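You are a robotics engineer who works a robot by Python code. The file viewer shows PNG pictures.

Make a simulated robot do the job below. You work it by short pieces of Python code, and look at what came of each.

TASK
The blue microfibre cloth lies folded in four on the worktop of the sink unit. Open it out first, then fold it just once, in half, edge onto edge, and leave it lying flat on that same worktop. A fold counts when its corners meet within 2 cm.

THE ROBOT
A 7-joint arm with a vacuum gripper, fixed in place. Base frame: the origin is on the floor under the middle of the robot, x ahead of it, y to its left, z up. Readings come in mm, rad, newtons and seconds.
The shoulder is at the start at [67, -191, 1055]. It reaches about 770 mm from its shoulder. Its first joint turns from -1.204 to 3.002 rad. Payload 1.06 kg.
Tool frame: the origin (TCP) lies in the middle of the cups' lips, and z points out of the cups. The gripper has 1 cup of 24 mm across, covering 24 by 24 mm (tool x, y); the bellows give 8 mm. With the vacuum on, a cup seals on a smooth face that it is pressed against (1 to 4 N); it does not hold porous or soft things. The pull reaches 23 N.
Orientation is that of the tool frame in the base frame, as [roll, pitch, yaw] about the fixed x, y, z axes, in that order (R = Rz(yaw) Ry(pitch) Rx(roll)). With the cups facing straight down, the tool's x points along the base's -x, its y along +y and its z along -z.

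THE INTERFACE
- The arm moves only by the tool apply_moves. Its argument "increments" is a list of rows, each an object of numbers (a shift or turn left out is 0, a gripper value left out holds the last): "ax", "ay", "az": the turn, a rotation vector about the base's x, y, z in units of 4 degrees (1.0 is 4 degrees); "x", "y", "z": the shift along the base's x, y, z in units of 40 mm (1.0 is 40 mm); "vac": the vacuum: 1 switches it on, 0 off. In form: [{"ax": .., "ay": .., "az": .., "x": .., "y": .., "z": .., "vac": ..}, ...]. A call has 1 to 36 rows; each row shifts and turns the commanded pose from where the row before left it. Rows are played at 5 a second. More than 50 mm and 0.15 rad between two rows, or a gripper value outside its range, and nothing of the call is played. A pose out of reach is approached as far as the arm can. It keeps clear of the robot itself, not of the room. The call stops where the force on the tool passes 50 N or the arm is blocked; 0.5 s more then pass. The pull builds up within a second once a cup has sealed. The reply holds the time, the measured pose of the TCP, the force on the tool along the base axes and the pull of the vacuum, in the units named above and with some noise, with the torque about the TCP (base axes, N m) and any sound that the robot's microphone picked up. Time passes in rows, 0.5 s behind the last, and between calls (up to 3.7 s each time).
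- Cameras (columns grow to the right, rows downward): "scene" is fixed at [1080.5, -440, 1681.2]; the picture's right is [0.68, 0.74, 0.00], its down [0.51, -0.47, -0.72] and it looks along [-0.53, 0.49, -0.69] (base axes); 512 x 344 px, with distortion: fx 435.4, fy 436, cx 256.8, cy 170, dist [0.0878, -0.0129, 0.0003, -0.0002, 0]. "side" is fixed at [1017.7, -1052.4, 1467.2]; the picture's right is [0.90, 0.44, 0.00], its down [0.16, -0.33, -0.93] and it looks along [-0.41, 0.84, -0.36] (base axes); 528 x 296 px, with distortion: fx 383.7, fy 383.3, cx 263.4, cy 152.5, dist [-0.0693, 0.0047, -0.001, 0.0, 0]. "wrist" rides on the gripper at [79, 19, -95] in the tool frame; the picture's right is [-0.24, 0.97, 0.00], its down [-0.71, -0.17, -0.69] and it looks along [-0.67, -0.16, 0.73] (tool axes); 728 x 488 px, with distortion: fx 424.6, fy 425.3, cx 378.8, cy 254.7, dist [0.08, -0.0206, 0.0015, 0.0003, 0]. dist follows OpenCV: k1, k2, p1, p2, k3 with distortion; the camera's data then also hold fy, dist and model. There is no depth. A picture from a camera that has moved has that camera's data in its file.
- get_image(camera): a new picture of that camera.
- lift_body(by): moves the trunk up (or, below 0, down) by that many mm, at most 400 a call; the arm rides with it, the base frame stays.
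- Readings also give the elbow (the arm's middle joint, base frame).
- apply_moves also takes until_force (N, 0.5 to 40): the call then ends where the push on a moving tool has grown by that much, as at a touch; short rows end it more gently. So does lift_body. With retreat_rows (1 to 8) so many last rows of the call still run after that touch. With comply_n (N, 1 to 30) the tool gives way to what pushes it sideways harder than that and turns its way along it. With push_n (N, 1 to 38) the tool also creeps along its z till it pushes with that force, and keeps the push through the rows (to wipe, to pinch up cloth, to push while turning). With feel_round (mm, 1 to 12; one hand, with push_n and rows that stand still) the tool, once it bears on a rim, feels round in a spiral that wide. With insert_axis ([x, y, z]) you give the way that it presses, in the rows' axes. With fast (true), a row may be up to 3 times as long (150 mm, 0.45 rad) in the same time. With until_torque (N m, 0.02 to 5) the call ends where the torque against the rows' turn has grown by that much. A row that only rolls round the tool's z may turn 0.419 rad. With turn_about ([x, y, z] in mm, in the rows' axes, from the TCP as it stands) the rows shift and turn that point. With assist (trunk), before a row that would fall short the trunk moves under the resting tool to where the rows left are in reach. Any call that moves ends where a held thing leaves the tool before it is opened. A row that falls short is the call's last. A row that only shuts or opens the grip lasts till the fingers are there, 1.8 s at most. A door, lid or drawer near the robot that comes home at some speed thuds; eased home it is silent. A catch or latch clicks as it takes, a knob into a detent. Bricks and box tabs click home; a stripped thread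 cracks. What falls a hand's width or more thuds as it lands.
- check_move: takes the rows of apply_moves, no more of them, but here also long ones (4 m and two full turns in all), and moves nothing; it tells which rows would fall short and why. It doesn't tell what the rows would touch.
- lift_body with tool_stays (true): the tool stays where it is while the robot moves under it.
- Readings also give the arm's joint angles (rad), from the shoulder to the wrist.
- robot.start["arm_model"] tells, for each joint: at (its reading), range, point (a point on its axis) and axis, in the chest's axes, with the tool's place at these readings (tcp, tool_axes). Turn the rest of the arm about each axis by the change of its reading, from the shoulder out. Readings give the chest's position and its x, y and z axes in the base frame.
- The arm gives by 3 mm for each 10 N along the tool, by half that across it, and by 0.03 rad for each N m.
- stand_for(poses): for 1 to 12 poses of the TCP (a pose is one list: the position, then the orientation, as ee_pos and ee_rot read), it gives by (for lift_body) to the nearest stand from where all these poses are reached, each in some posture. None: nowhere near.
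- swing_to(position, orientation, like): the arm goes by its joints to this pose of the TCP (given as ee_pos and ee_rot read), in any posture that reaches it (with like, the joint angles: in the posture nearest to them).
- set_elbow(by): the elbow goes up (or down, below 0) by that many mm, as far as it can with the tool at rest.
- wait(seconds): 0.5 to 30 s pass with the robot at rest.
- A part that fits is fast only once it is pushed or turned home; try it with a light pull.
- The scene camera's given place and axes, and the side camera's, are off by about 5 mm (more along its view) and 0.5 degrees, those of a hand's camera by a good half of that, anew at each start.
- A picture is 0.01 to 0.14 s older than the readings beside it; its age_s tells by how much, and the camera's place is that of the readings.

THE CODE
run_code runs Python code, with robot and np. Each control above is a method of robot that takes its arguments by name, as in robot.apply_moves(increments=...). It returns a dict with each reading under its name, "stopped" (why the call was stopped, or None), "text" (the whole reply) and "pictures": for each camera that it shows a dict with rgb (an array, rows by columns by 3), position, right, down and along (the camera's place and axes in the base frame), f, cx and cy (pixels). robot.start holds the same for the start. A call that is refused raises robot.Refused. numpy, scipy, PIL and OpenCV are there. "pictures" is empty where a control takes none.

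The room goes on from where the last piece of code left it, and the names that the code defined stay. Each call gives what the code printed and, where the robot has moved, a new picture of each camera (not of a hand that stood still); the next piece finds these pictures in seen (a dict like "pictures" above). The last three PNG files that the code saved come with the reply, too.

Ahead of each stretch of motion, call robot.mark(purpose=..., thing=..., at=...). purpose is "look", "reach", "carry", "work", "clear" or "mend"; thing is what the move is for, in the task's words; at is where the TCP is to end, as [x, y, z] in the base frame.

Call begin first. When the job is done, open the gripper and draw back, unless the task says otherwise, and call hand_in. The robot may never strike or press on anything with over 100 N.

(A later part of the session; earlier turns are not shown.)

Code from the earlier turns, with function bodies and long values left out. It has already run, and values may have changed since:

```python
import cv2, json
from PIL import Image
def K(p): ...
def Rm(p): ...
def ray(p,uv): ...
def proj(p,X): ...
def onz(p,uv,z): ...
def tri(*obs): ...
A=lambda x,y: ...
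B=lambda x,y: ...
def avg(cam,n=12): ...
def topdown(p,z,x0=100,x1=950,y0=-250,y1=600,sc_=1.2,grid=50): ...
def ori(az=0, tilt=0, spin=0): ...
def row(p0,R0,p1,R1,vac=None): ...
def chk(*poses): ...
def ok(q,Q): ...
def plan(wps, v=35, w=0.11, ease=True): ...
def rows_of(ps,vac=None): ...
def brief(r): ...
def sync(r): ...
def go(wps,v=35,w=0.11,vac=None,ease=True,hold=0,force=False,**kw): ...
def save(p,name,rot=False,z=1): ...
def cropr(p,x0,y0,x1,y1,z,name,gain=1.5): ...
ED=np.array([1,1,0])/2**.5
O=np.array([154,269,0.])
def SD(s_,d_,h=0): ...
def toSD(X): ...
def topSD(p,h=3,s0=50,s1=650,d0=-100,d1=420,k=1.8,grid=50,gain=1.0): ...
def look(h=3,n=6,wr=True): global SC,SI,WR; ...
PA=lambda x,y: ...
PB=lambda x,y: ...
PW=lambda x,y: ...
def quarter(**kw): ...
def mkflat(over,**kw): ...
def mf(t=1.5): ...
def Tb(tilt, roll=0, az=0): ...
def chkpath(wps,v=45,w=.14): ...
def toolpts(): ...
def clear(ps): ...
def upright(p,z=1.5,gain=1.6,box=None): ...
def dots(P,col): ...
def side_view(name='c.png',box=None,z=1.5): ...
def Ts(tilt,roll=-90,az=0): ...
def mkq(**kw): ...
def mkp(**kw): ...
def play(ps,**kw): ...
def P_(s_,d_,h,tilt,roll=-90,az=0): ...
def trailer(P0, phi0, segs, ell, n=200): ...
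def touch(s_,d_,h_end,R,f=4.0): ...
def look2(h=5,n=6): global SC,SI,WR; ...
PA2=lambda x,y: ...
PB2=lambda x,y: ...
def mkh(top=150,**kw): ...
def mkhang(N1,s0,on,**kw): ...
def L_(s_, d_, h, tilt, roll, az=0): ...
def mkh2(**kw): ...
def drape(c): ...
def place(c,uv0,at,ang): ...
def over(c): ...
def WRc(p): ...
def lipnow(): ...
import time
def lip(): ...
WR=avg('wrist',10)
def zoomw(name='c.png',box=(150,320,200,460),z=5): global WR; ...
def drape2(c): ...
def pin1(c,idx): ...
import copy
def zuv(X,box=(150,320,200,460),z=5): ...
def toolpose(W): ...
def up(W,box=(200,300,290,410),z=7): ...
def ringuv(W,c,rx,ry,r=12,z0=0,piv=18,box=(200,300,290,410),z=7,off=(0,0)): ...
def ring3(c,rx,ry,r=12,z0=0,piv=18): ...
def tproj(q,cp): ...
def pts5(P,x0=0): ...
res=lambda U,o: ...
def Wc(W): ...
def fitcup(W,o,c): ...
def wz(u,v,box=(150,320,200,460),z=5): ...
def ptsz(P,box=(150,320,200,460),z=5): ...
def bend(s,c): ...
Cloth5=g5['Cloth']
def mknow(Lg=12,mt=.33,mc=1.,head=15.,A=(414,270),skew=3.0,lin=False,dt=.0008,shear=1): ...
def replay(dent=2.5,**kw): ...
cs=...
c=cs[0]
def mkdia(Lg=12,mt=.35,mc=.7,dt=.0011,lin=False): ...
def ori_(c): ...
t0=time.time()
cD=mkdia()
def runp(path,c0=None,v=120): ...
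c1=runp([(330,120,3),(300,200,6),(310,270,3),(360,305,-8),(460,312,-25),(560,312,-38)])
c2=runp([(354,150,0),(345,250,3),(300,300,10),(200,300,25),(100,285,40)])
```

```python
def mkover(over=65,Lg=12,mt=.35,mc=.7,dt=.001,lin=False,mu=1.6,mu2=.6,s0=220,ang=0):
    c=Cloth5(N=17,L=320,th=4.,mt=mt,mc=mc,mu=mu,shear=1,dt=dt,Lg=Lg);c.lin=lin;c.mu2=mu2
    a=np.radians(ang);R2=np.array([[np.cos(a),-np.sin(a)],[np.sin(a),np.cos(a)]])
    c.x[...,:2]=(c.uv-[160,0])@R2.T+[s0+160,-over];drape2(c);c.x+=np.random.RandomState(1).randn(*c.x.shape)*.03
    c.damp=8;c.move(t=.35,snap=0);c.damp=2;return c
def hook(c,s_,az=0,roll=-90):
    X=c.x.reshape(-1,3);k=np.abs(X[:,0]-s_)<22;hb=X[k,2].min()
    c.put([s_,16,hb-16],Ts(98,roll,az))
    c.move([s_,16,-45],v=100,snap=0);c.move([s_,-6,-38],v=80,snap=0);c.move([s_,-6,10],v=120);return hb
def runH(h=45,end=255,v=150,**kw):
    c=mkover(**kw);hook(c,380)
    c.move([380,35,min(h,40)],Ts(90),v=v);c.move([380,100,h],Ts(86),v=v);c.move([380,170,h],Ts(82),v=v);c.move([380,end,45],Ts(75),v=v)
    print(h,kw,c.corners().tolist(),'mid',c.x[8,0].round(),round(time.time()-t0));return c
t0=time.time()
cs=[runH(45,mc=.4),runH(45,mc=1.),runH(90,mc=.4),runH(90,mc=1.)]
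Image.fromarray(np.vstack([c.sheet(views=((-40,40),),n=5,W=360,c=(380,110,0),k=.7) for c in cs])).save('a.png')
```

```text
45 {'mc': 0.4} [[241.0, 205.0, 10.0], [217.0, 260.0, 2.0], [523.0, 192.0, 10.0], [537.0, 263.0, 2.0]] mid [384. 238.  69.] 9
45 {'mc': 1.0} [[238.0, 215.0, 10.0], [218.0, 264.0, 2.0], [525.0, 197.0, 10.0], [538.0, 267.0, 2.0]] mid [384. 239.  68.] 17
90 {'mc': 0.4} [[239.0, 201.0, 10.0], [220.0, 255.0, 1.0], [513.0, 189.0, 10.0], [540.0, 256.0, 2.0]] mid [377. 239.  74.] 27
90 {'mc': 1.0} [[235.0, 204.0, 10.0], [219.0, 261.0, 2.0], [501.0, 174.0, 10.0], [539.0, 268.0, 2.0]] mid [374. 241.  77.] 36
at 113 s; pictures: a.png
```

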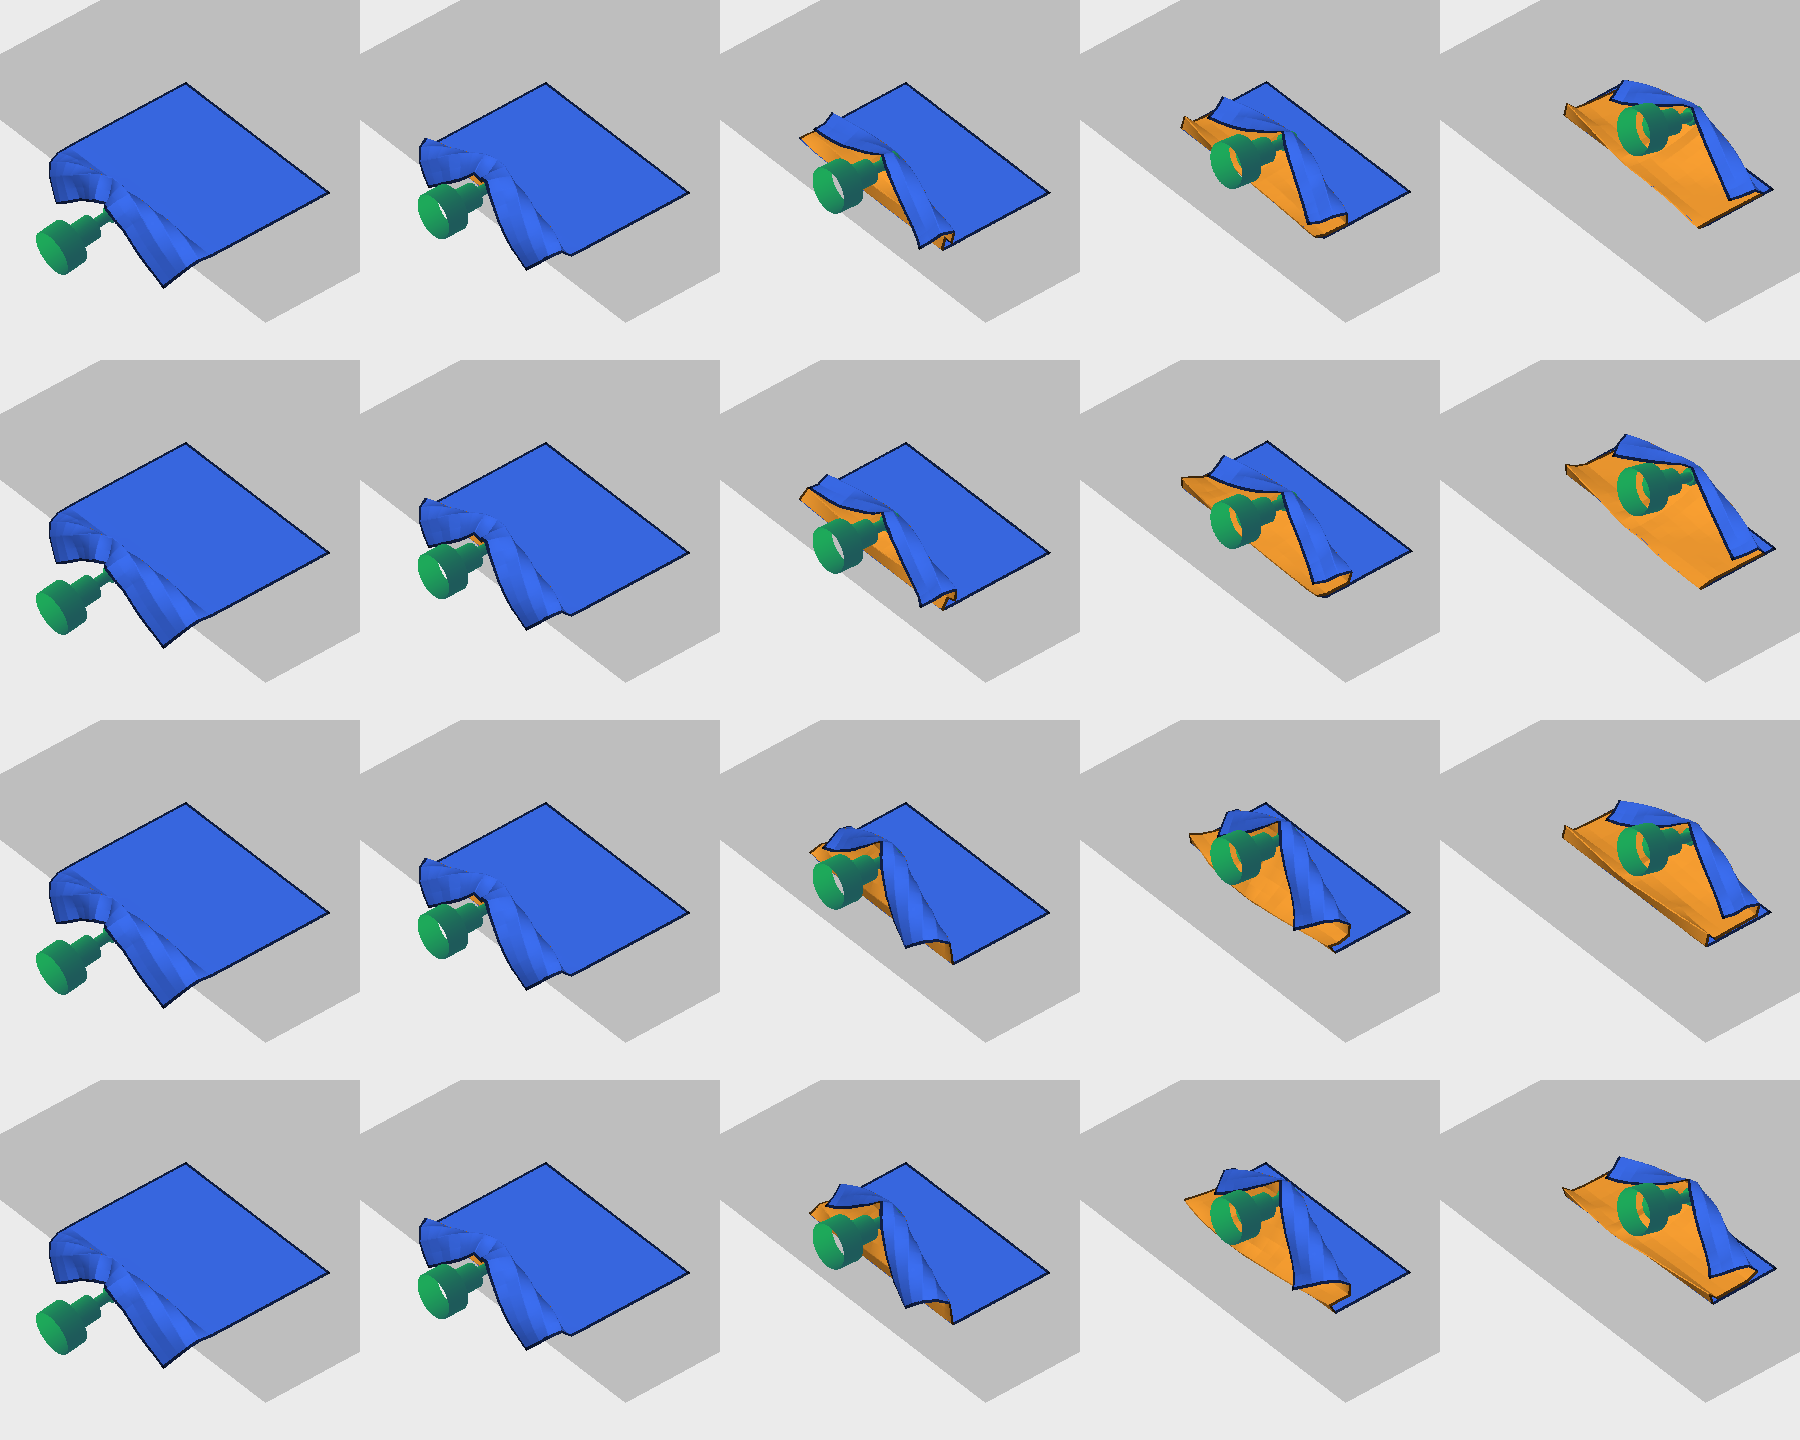

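```python
def err(c):
    k=c.x[[0,0,-1,-1],[0,-1,0,-1]];return (k[0]-k[1])[:2].round().tolist(),(k[2]-k[3])[:2].round().tolist(),(c.x[8,0]-c.x[8,-1])[:2].round().tolist(),'zmax',c.x[...,2].max().round()
def carry(h=45,end=215,v=150,**kw):
    c=mkover(**kw);hook(c,380)
    c.move([380,35,min(h,40)],Ts(90),v=v);c.move([380,100,h],Ts(86),v=v);c.move([380,end,h],Ts(80),v=v);c.move(t=.2,snap=0);return c
def rel(c0,path,v=120):
    c=copy.deepcopy(c0);c.frames=[];c.snap();d0=c.p[1]
    for dd,h,t in path:c.move([380,d0+dd,h],Ts(t),v=v)
    c.move(t=.5);print(path,err(c),round(time.time()-t0));return c
t0=time.time();cA=carry(mc=.7);print(cA.corners().tolist(),cA.x[8,:11,1:].round().tolist())
cs=[rel(cA,[(20,45,55),(40,35,30),(45,70,30)]),rel(cA,[(10,35,55),(20,20,30),(20,70,30)]),rel(cA,[(40,45,70),(80,45,55),(90,80,55)]),rel(cA,[(20,70,55),(50,70,30),(60,100,30)])]
Image.fromarray(np.vstack([c.sheet(views=((-20,30),),n=5,W=360,c=(380,170,20),k=.8) for c in cs])).save('a.png')
```

```text
[[239.0, 172.0, 10.0], [218.0, 260.0, 2.0], [526.0, 156.0, 10.0], [538.0, 263.0, 2.0]] [[196.0, 67.0], [214.0, 59.0], [223.0, 40.0], [207.0, 27.0], [189.0, 19.0], [170.0, 12.0], [151.0, 8.0], [131.0, 6.0], [118.0, 21.0], [121.0, 2.0], [141.0, 2.0]]
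[(20, 45, 55), (40, 35, 30), (45, 70, 30)] ([12.0, 56.0], [8.0, 37.0], [10.0, 45.0], 'zmax', np.float64(22.0)) 14
[(10, 35, 55), (20, 20, 30), (20, 70, 30)] ([9.0, 39.0], [9.0, 21.0], [9.0, 30.0], 'zmax', np.float64(20.0)) 21
[(40, 45, 70), (80, 45, 55), (90, 80, 55)] ([10.0, 62.0], [9.0, 43.0], [10.0, 53.0], 'zmax', np.float64(22.0)) 24
[(20, 70, 55), (50, 70, 30), (60, 100, 30)] ([15.0, 58.0], [4.0, 38.0], [9.0, 44.0], 'zmax', np.float64(22.0)) 30
at 113 s; pictures: a.png
```

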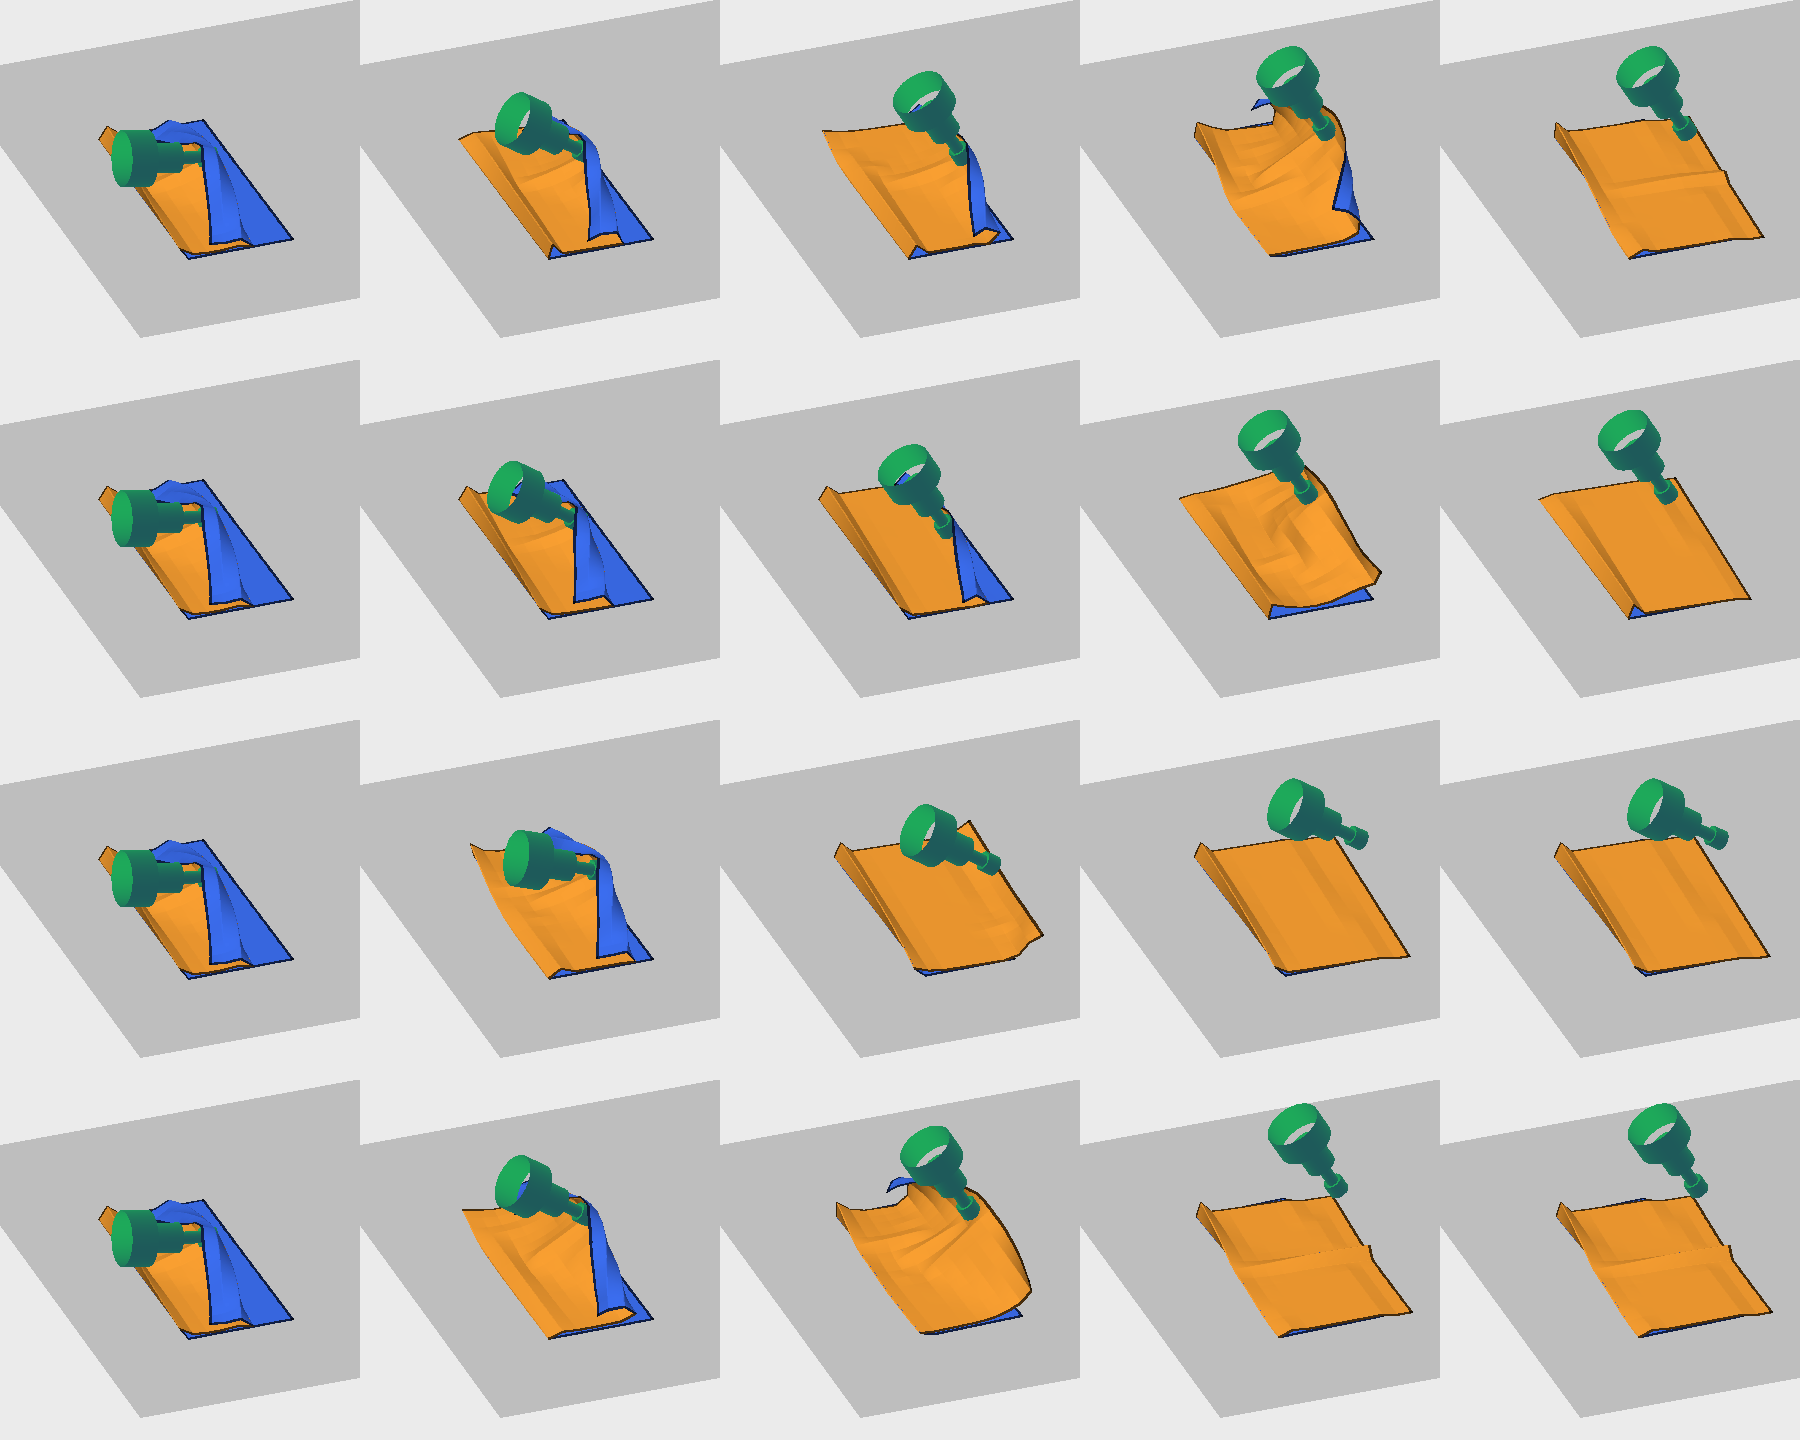

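```python
def maxd(s_,tilt,roll,az):
    lo,hi=150,400
    for _ in range(6):
        m=(lo+hi)/2
        t=chkpath([L_(350,140,-4,12,-225,-15),L_(s_,m,-4,tilt,roll,az)])
        if 'every row is in reach' in t: lo=m
        else: hi=m
    return round(lo)
for s_,az in ((290,-12),(290,0),(380,-15),(470,-20),(550,-25)):
    print(s_,az,[(t,maxd(s_,t,-225,az)) for t in (30,40,45,50,56,62)])
```

```text
290 -12 [(30, 255), (40, 279), (45, 291), (50, 302), (56, 314), (62, 326)]
290 0 [(30, 259), (40, 287), (45, 302), (50, 310), (56, 326), (62, 334)]
380 -15 [(30, 263), (40, 291), (45, 302), (50, 314), (56, 326), (62, 338)]
470 -20 [(30, 244), (40, 275), (45, 287), (50, 298), (56, 314), (62, 322)]
550 -25 [(30, 212), (40, 244), (45, 255), (50, 271), (56, 283), (62, 295)]
at 113 s; pictures: scene, wrist, side
```

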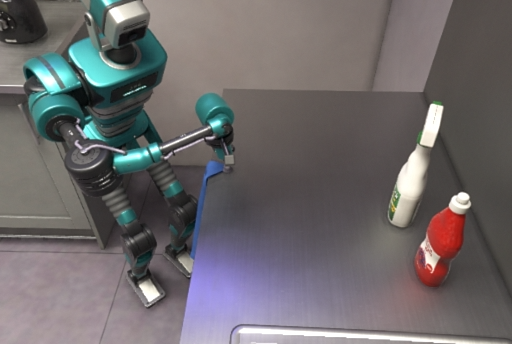

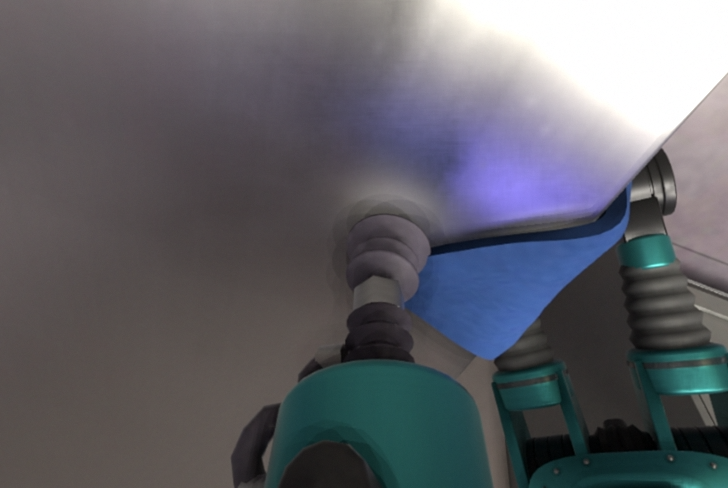

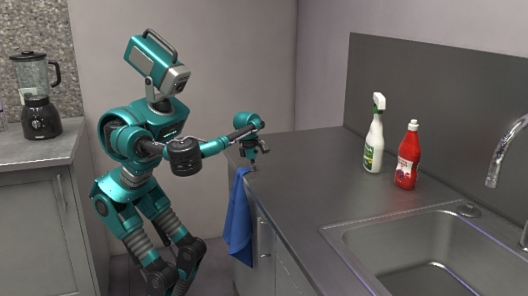

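```python
t0=time.time()
c1=runp([(300,62,0),(245,110,0),(222,190,0),(232,262,-3),(290,303,-10),(380,310,-15),(480,295,-22)])
c2=runp([(290,60,0),(230,100,0),(205,170,0),(205,250,-3),(260,300,-10),(380,310,-15),(480,295,-22)])
c3=runp([(320,90,0),(270,170,0),(250,250,-3),(290,303,-10),(380,310,-15),(500,288,-22)])
Image.fromarray(np.vstack([c.sheet(views=((-70,45),),n=8,W=230,c=(300,80,-40),k=.36) for c in (c1,c2,c3)]+[c.sheet(views=((-90,89.9),),n=8,W=230,c=(280,120,0),k=.36) for c in (c1,c2,c3)])).save('a.png')
```

```text
[[187.0, -3.0, -40.0], [158.0, 282.0, 2.0], [506.0, -2.0, -11.0], [472.0, 313.0, 2.0]] (np.float64(6.4), np.float64(-84.2)) 5
[[176.0, -5.0, -29.0], [158.0, 294.0, 2.0], [495.0, -2.0, -12.0], [472.0, 313.0, 2.0]] (np.float64(4.3), np.float64(-86.4)) 11
[[219.0, -4.0, -57.0], [179.0, 265.0, 2.0], [536.0, -2.0, -16.0], [492.0, 306.0, 2.0]] (np.float64(8.1), np.float64(-82.4)) 18
at 113 s; pictures: a.png
```

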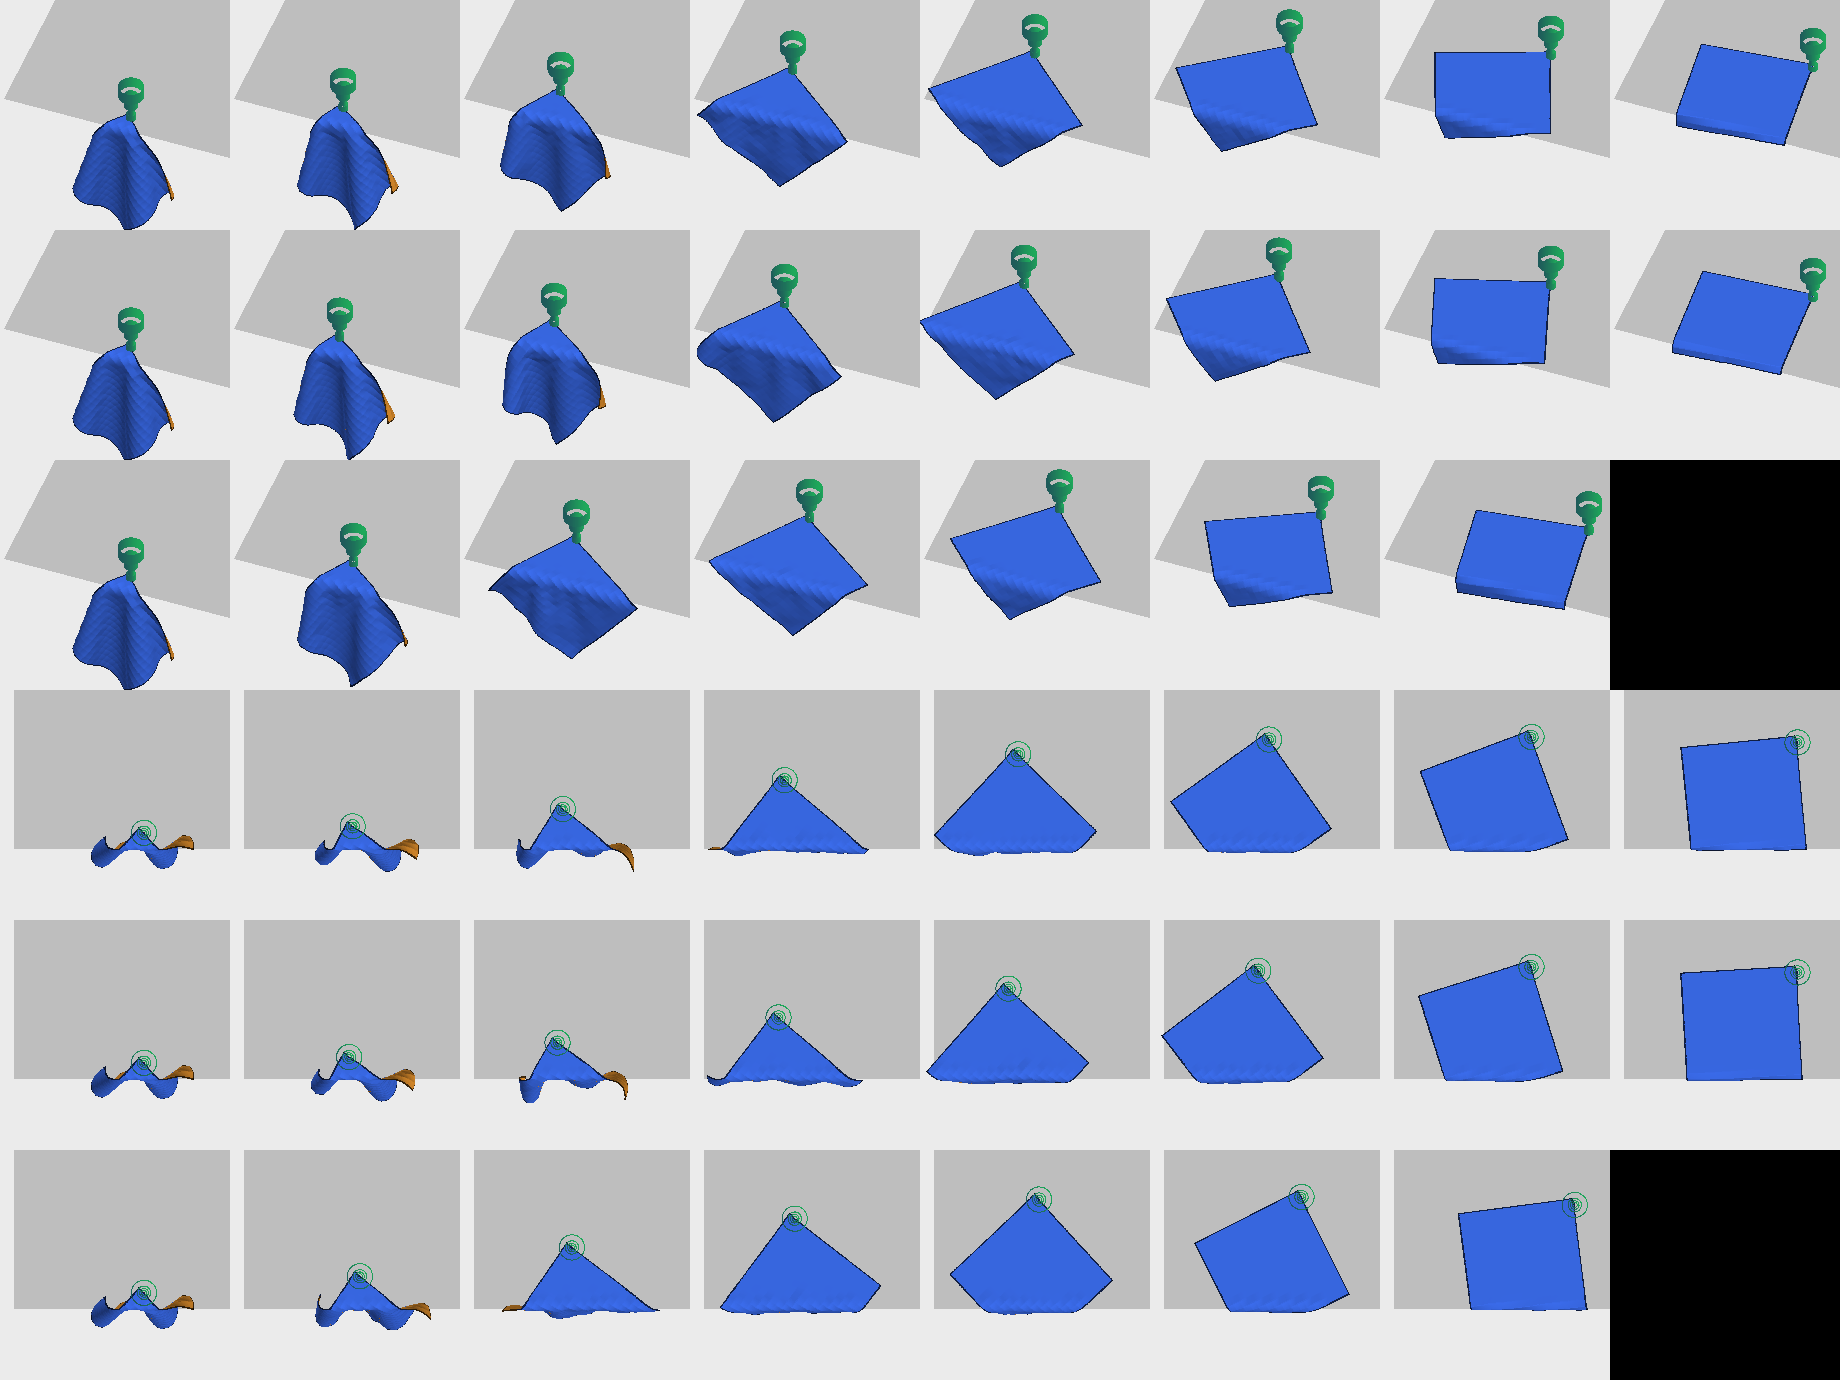

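```python
t0=time.time()
c1=runp([(345,110,0),(335,200,0),(345,265,-3),(395,305,-10),(470,296,-18),(535,275,-24)])
c1.pin=None;c1.put([300,-200,300]);c1.move(t=.4,snap=0);print(c1.corners().tolist())
def pull2(c0,ij,path,v=100):
    c=copy.deepcopy(c0);c.frames=[];i,j=ij;c.put(np.r_[c.x[i,j,:2],3],Ts(0));print('pin at',c.p.round());pin1(c,[i*17+j]);c.snap()
    for s_,d_ in path:c.move([s_,d_,3],v=v)
    c.move(t=.2);print(c.corners().tolist(),ori_(c),round(time.time()-t0));return c
c2=pull2(c1,(1,15),[(245,308)]);c3=pull2(c1,(4,15),[(300,312)])
Image.fromarray(np.vstack([c.sheet(views=((-90,89.9),),n=7,W=260,c=(380,120,0),k=.42) for c in (c1,c2,c3)])).save('a.png')
```

```text
[[278.0, 0.0, -87.0], [216.0, 230.0, 2.0], [591.0, -4.0, -26.0], [528.0, 294.0, 2.0]] (np.float64(11.6), np.float64(-78.4)) 5
[[278.0, -1.0, -87.0], [216.0, 230.0, 2.0], [591.0, -5.0, -26.0], [530.0, 292.0, 2.0]]
pin at [240. 214.   3.]
[[187.0, 13.0, 2.0], [228.0, 330.0, 2.0], [503.0, -4.0, -33.0], [546.0, 289.0, 2.0]] (np.float64(-7.5), np.float64(-97.5)) 7
pin at [299. 226.   3.]
[[204.0, 16.0, 2.0], [221.0, 336.0, 2.0], [524.0, -0.0, -4.0], [541.0, 318.0, 2.0]] (np.float64(-3.1), np.float64(-93.2)) 9
at 113 s; pictures: a.png
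```

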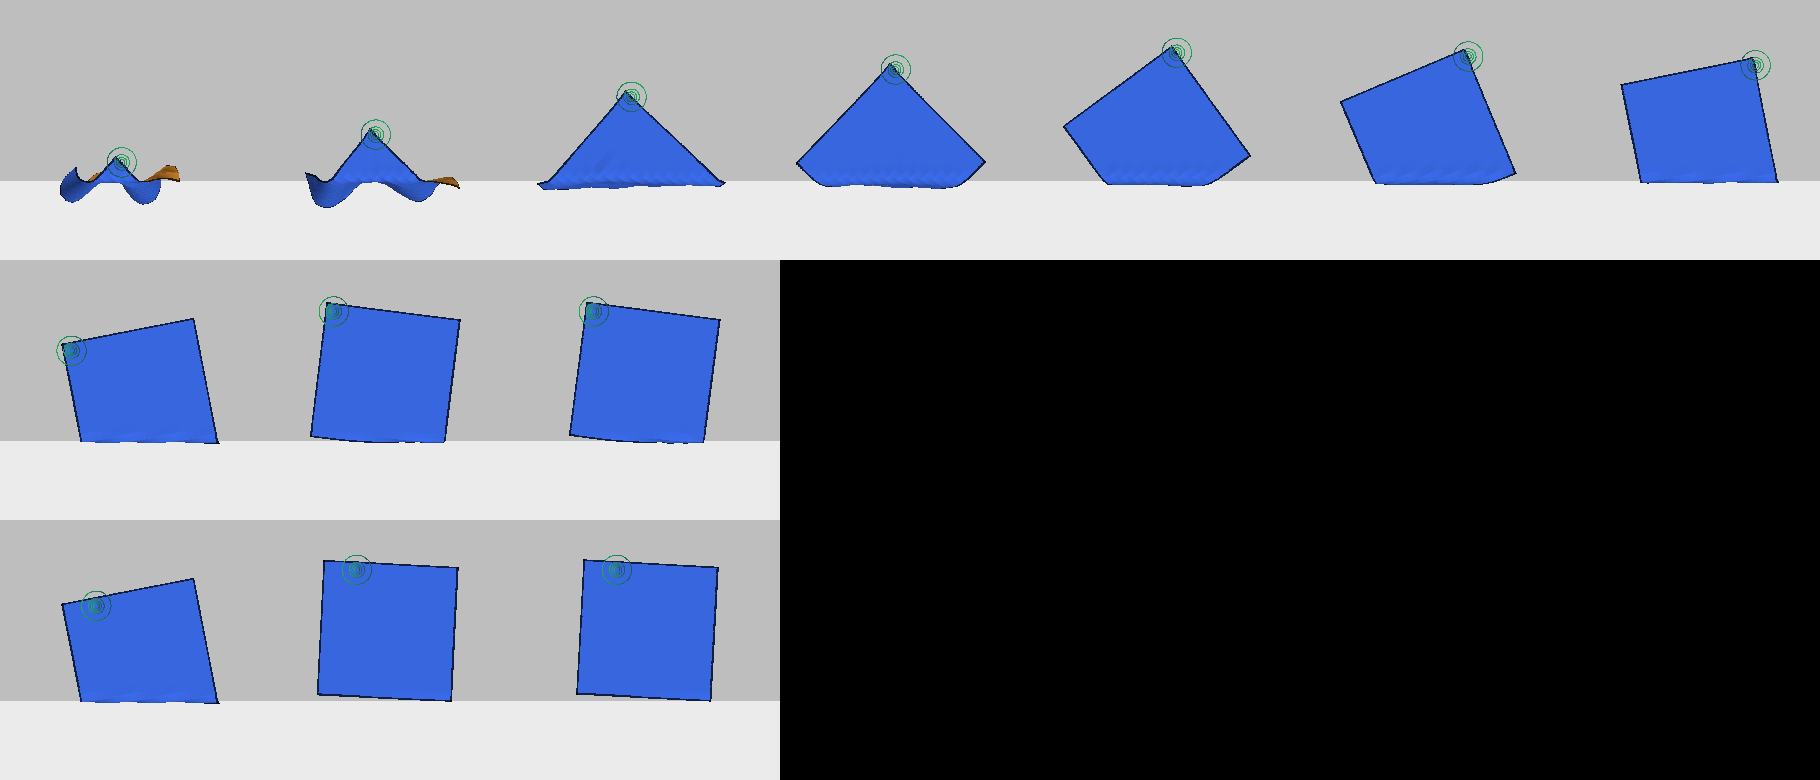

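```python
ps=[L_(352,40.5,-5.1,13,-222,-15),L_(351.5,41,-5.2,19,-218,-19),L_(351,42,-5.3,25,-215,-22),L_(350.5,47,-5.3,29,-215,-22)]
for d_ in (58,74,92,110,128,142,150): ps.append(L_(350.5-(d_-47)*.09,d_,-5.3,30,-215,-22))
robot.mark(purpose='work',thing='open out the cloth',at=list(map(float,ps[-1][0])))
r=play(ps+[ps[-1]]*2)
if r:
    print(lip());look2(4);zoomw();W6=WR
```

```text
{'stopped': None, 'time_s': 116.1, 'ee_pos': [511.0, 137.5, 913.1], 'ee_rot': [-2.821, -0.409, -0.277], 'contact_force': [-0.9, -0.4, 3.3], 'pull': 0.0, 'joint angles': [2.072, 0.033, -1.422, 1.306, -2.011, 1.37, 1.487], 'elbow': [367.3, -172.1, 1054.2]}
  > mean force: [-0.71, -0.88, 3.11]
  > joints allow a turn about the tool's z of: [1.92, -4.538]
at [345.4 159.5   3.1]
[342.1 149.6  -2.8]
at 120 s; pictures: scene, wrist, side, a.png, b.png, c.png
```

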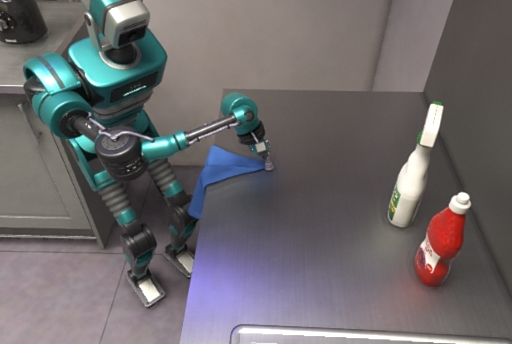

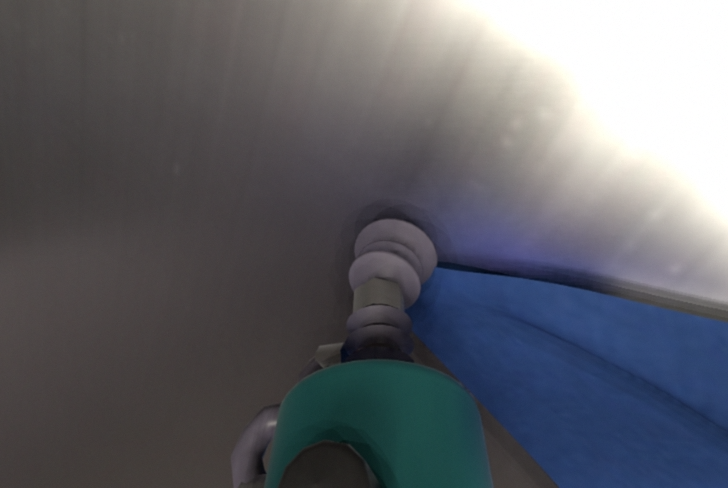

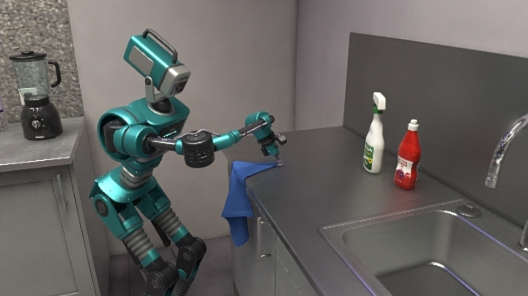

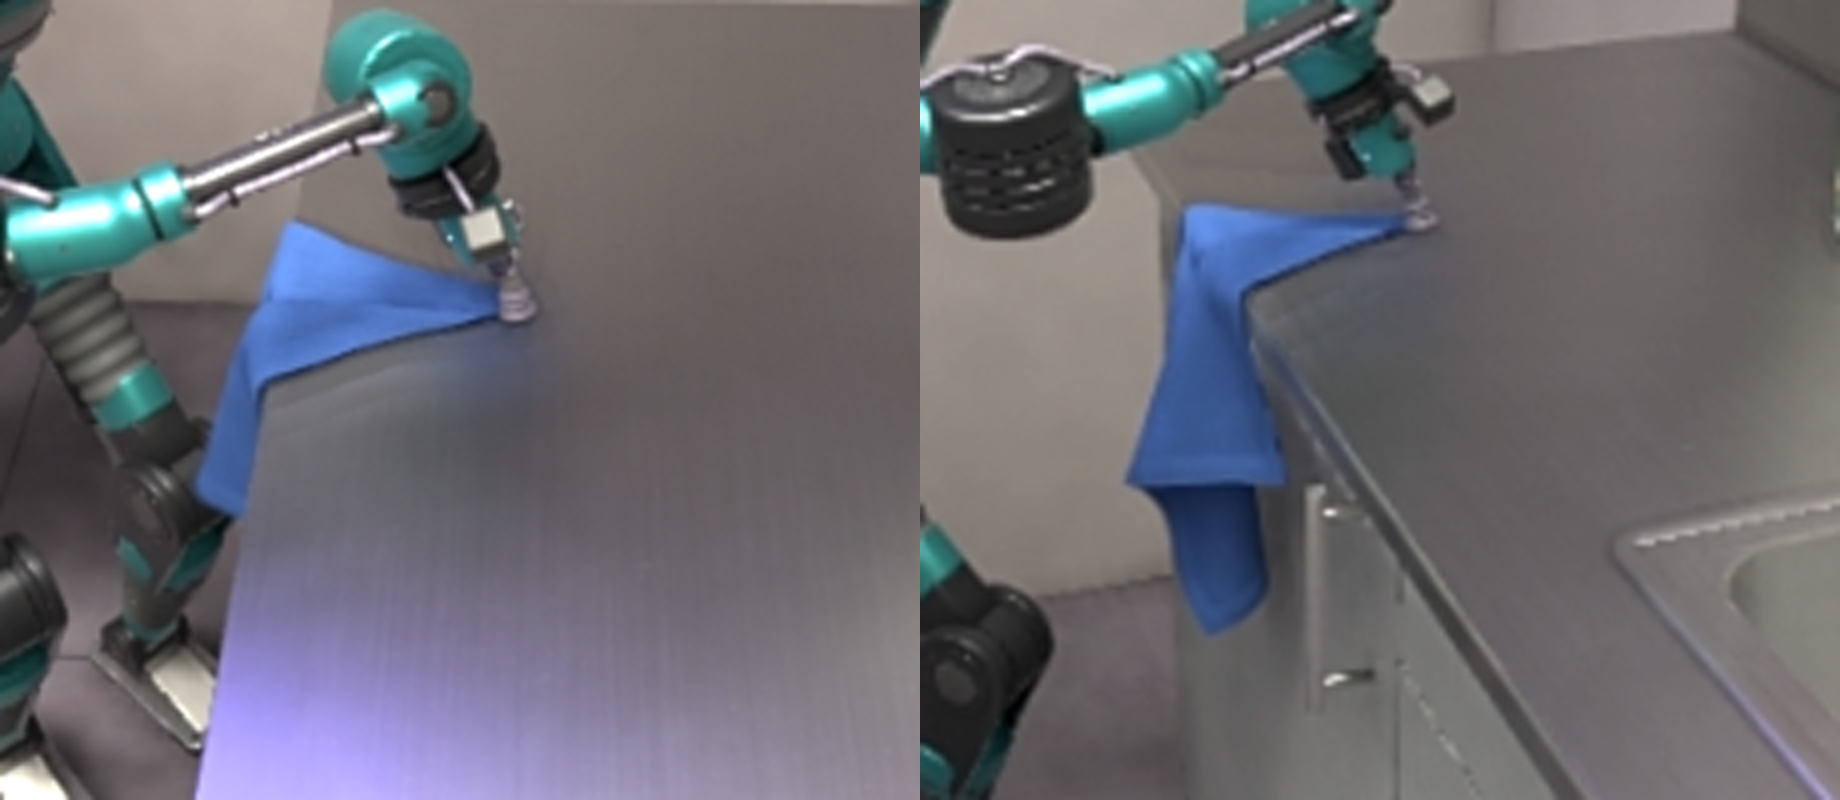

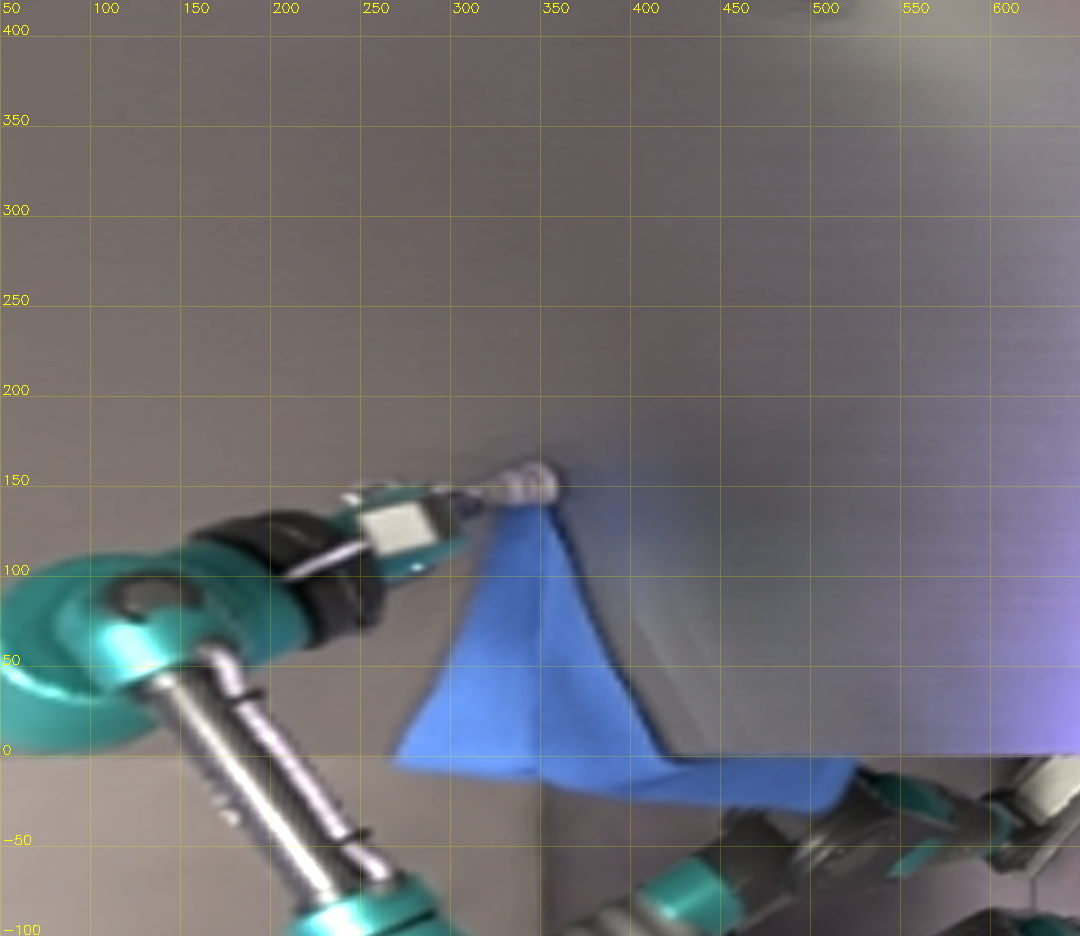

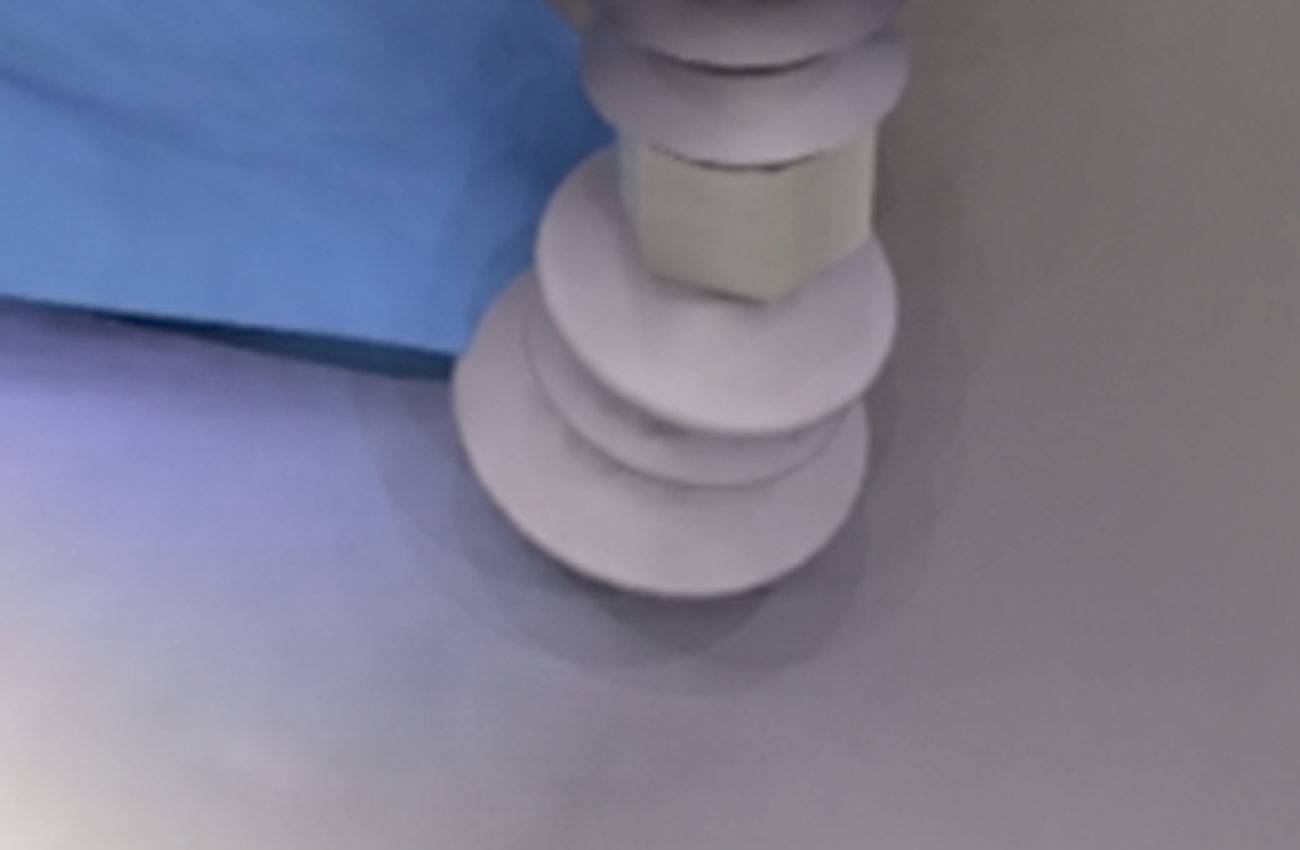

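```python
WR=avg('wrist',10);SI=avg('side',12);SC=avg('scene',12)
im=WR['rgb'][::-1,::-1].astype(float)[0:270,0:400]
Image.fromarray(np.clip((im/255)**.7*255*1.6,0,255).astype('u1')).resize((1400,945),Image.BICUBIC).save('c.png')
b=cv2.resize(np.clip((SI['rgb'][150:255,205:295]/255.)**.9*255*1.4,0,255).astype('u1'),None,fx=9,fy=9,interpolation=cv2.INTER_CUBIC)
a=cv2.resize(np.clip((SC['rgb'][130:235,180:285]/255.)**.9*255*1.3,0,255).astype('u1'),None,fx=9,fy=9,interpolation=cv2.INTER_CUBIC)
Image.fromarray(np.hstack([a,b])).save('a.png')
def ond(p,uv,d):
    o,r=ray(p,uv);t=(d-(o-O)@ED)/(r@ED);return toSD(o+t*r)
print('bottom when hanging',[ond(SI,(205+(930-595)/7,150+828/7),d).tolist() for d in (0,20)])
print('right corner when hanging',[ond(SI,(205+(930-595)/7,150+575/7),d).tolist() for d in (0,20)])
```

```text
bottom when hanging [[484.5, -0.0, -316.8], [418.9, 20.0, -370.8]]
right corner when hanging [[490.1, -0.0, -162.2], [424.9, 20.0, -206.6]]
at 120 s; pictures: c.png, a.png
```

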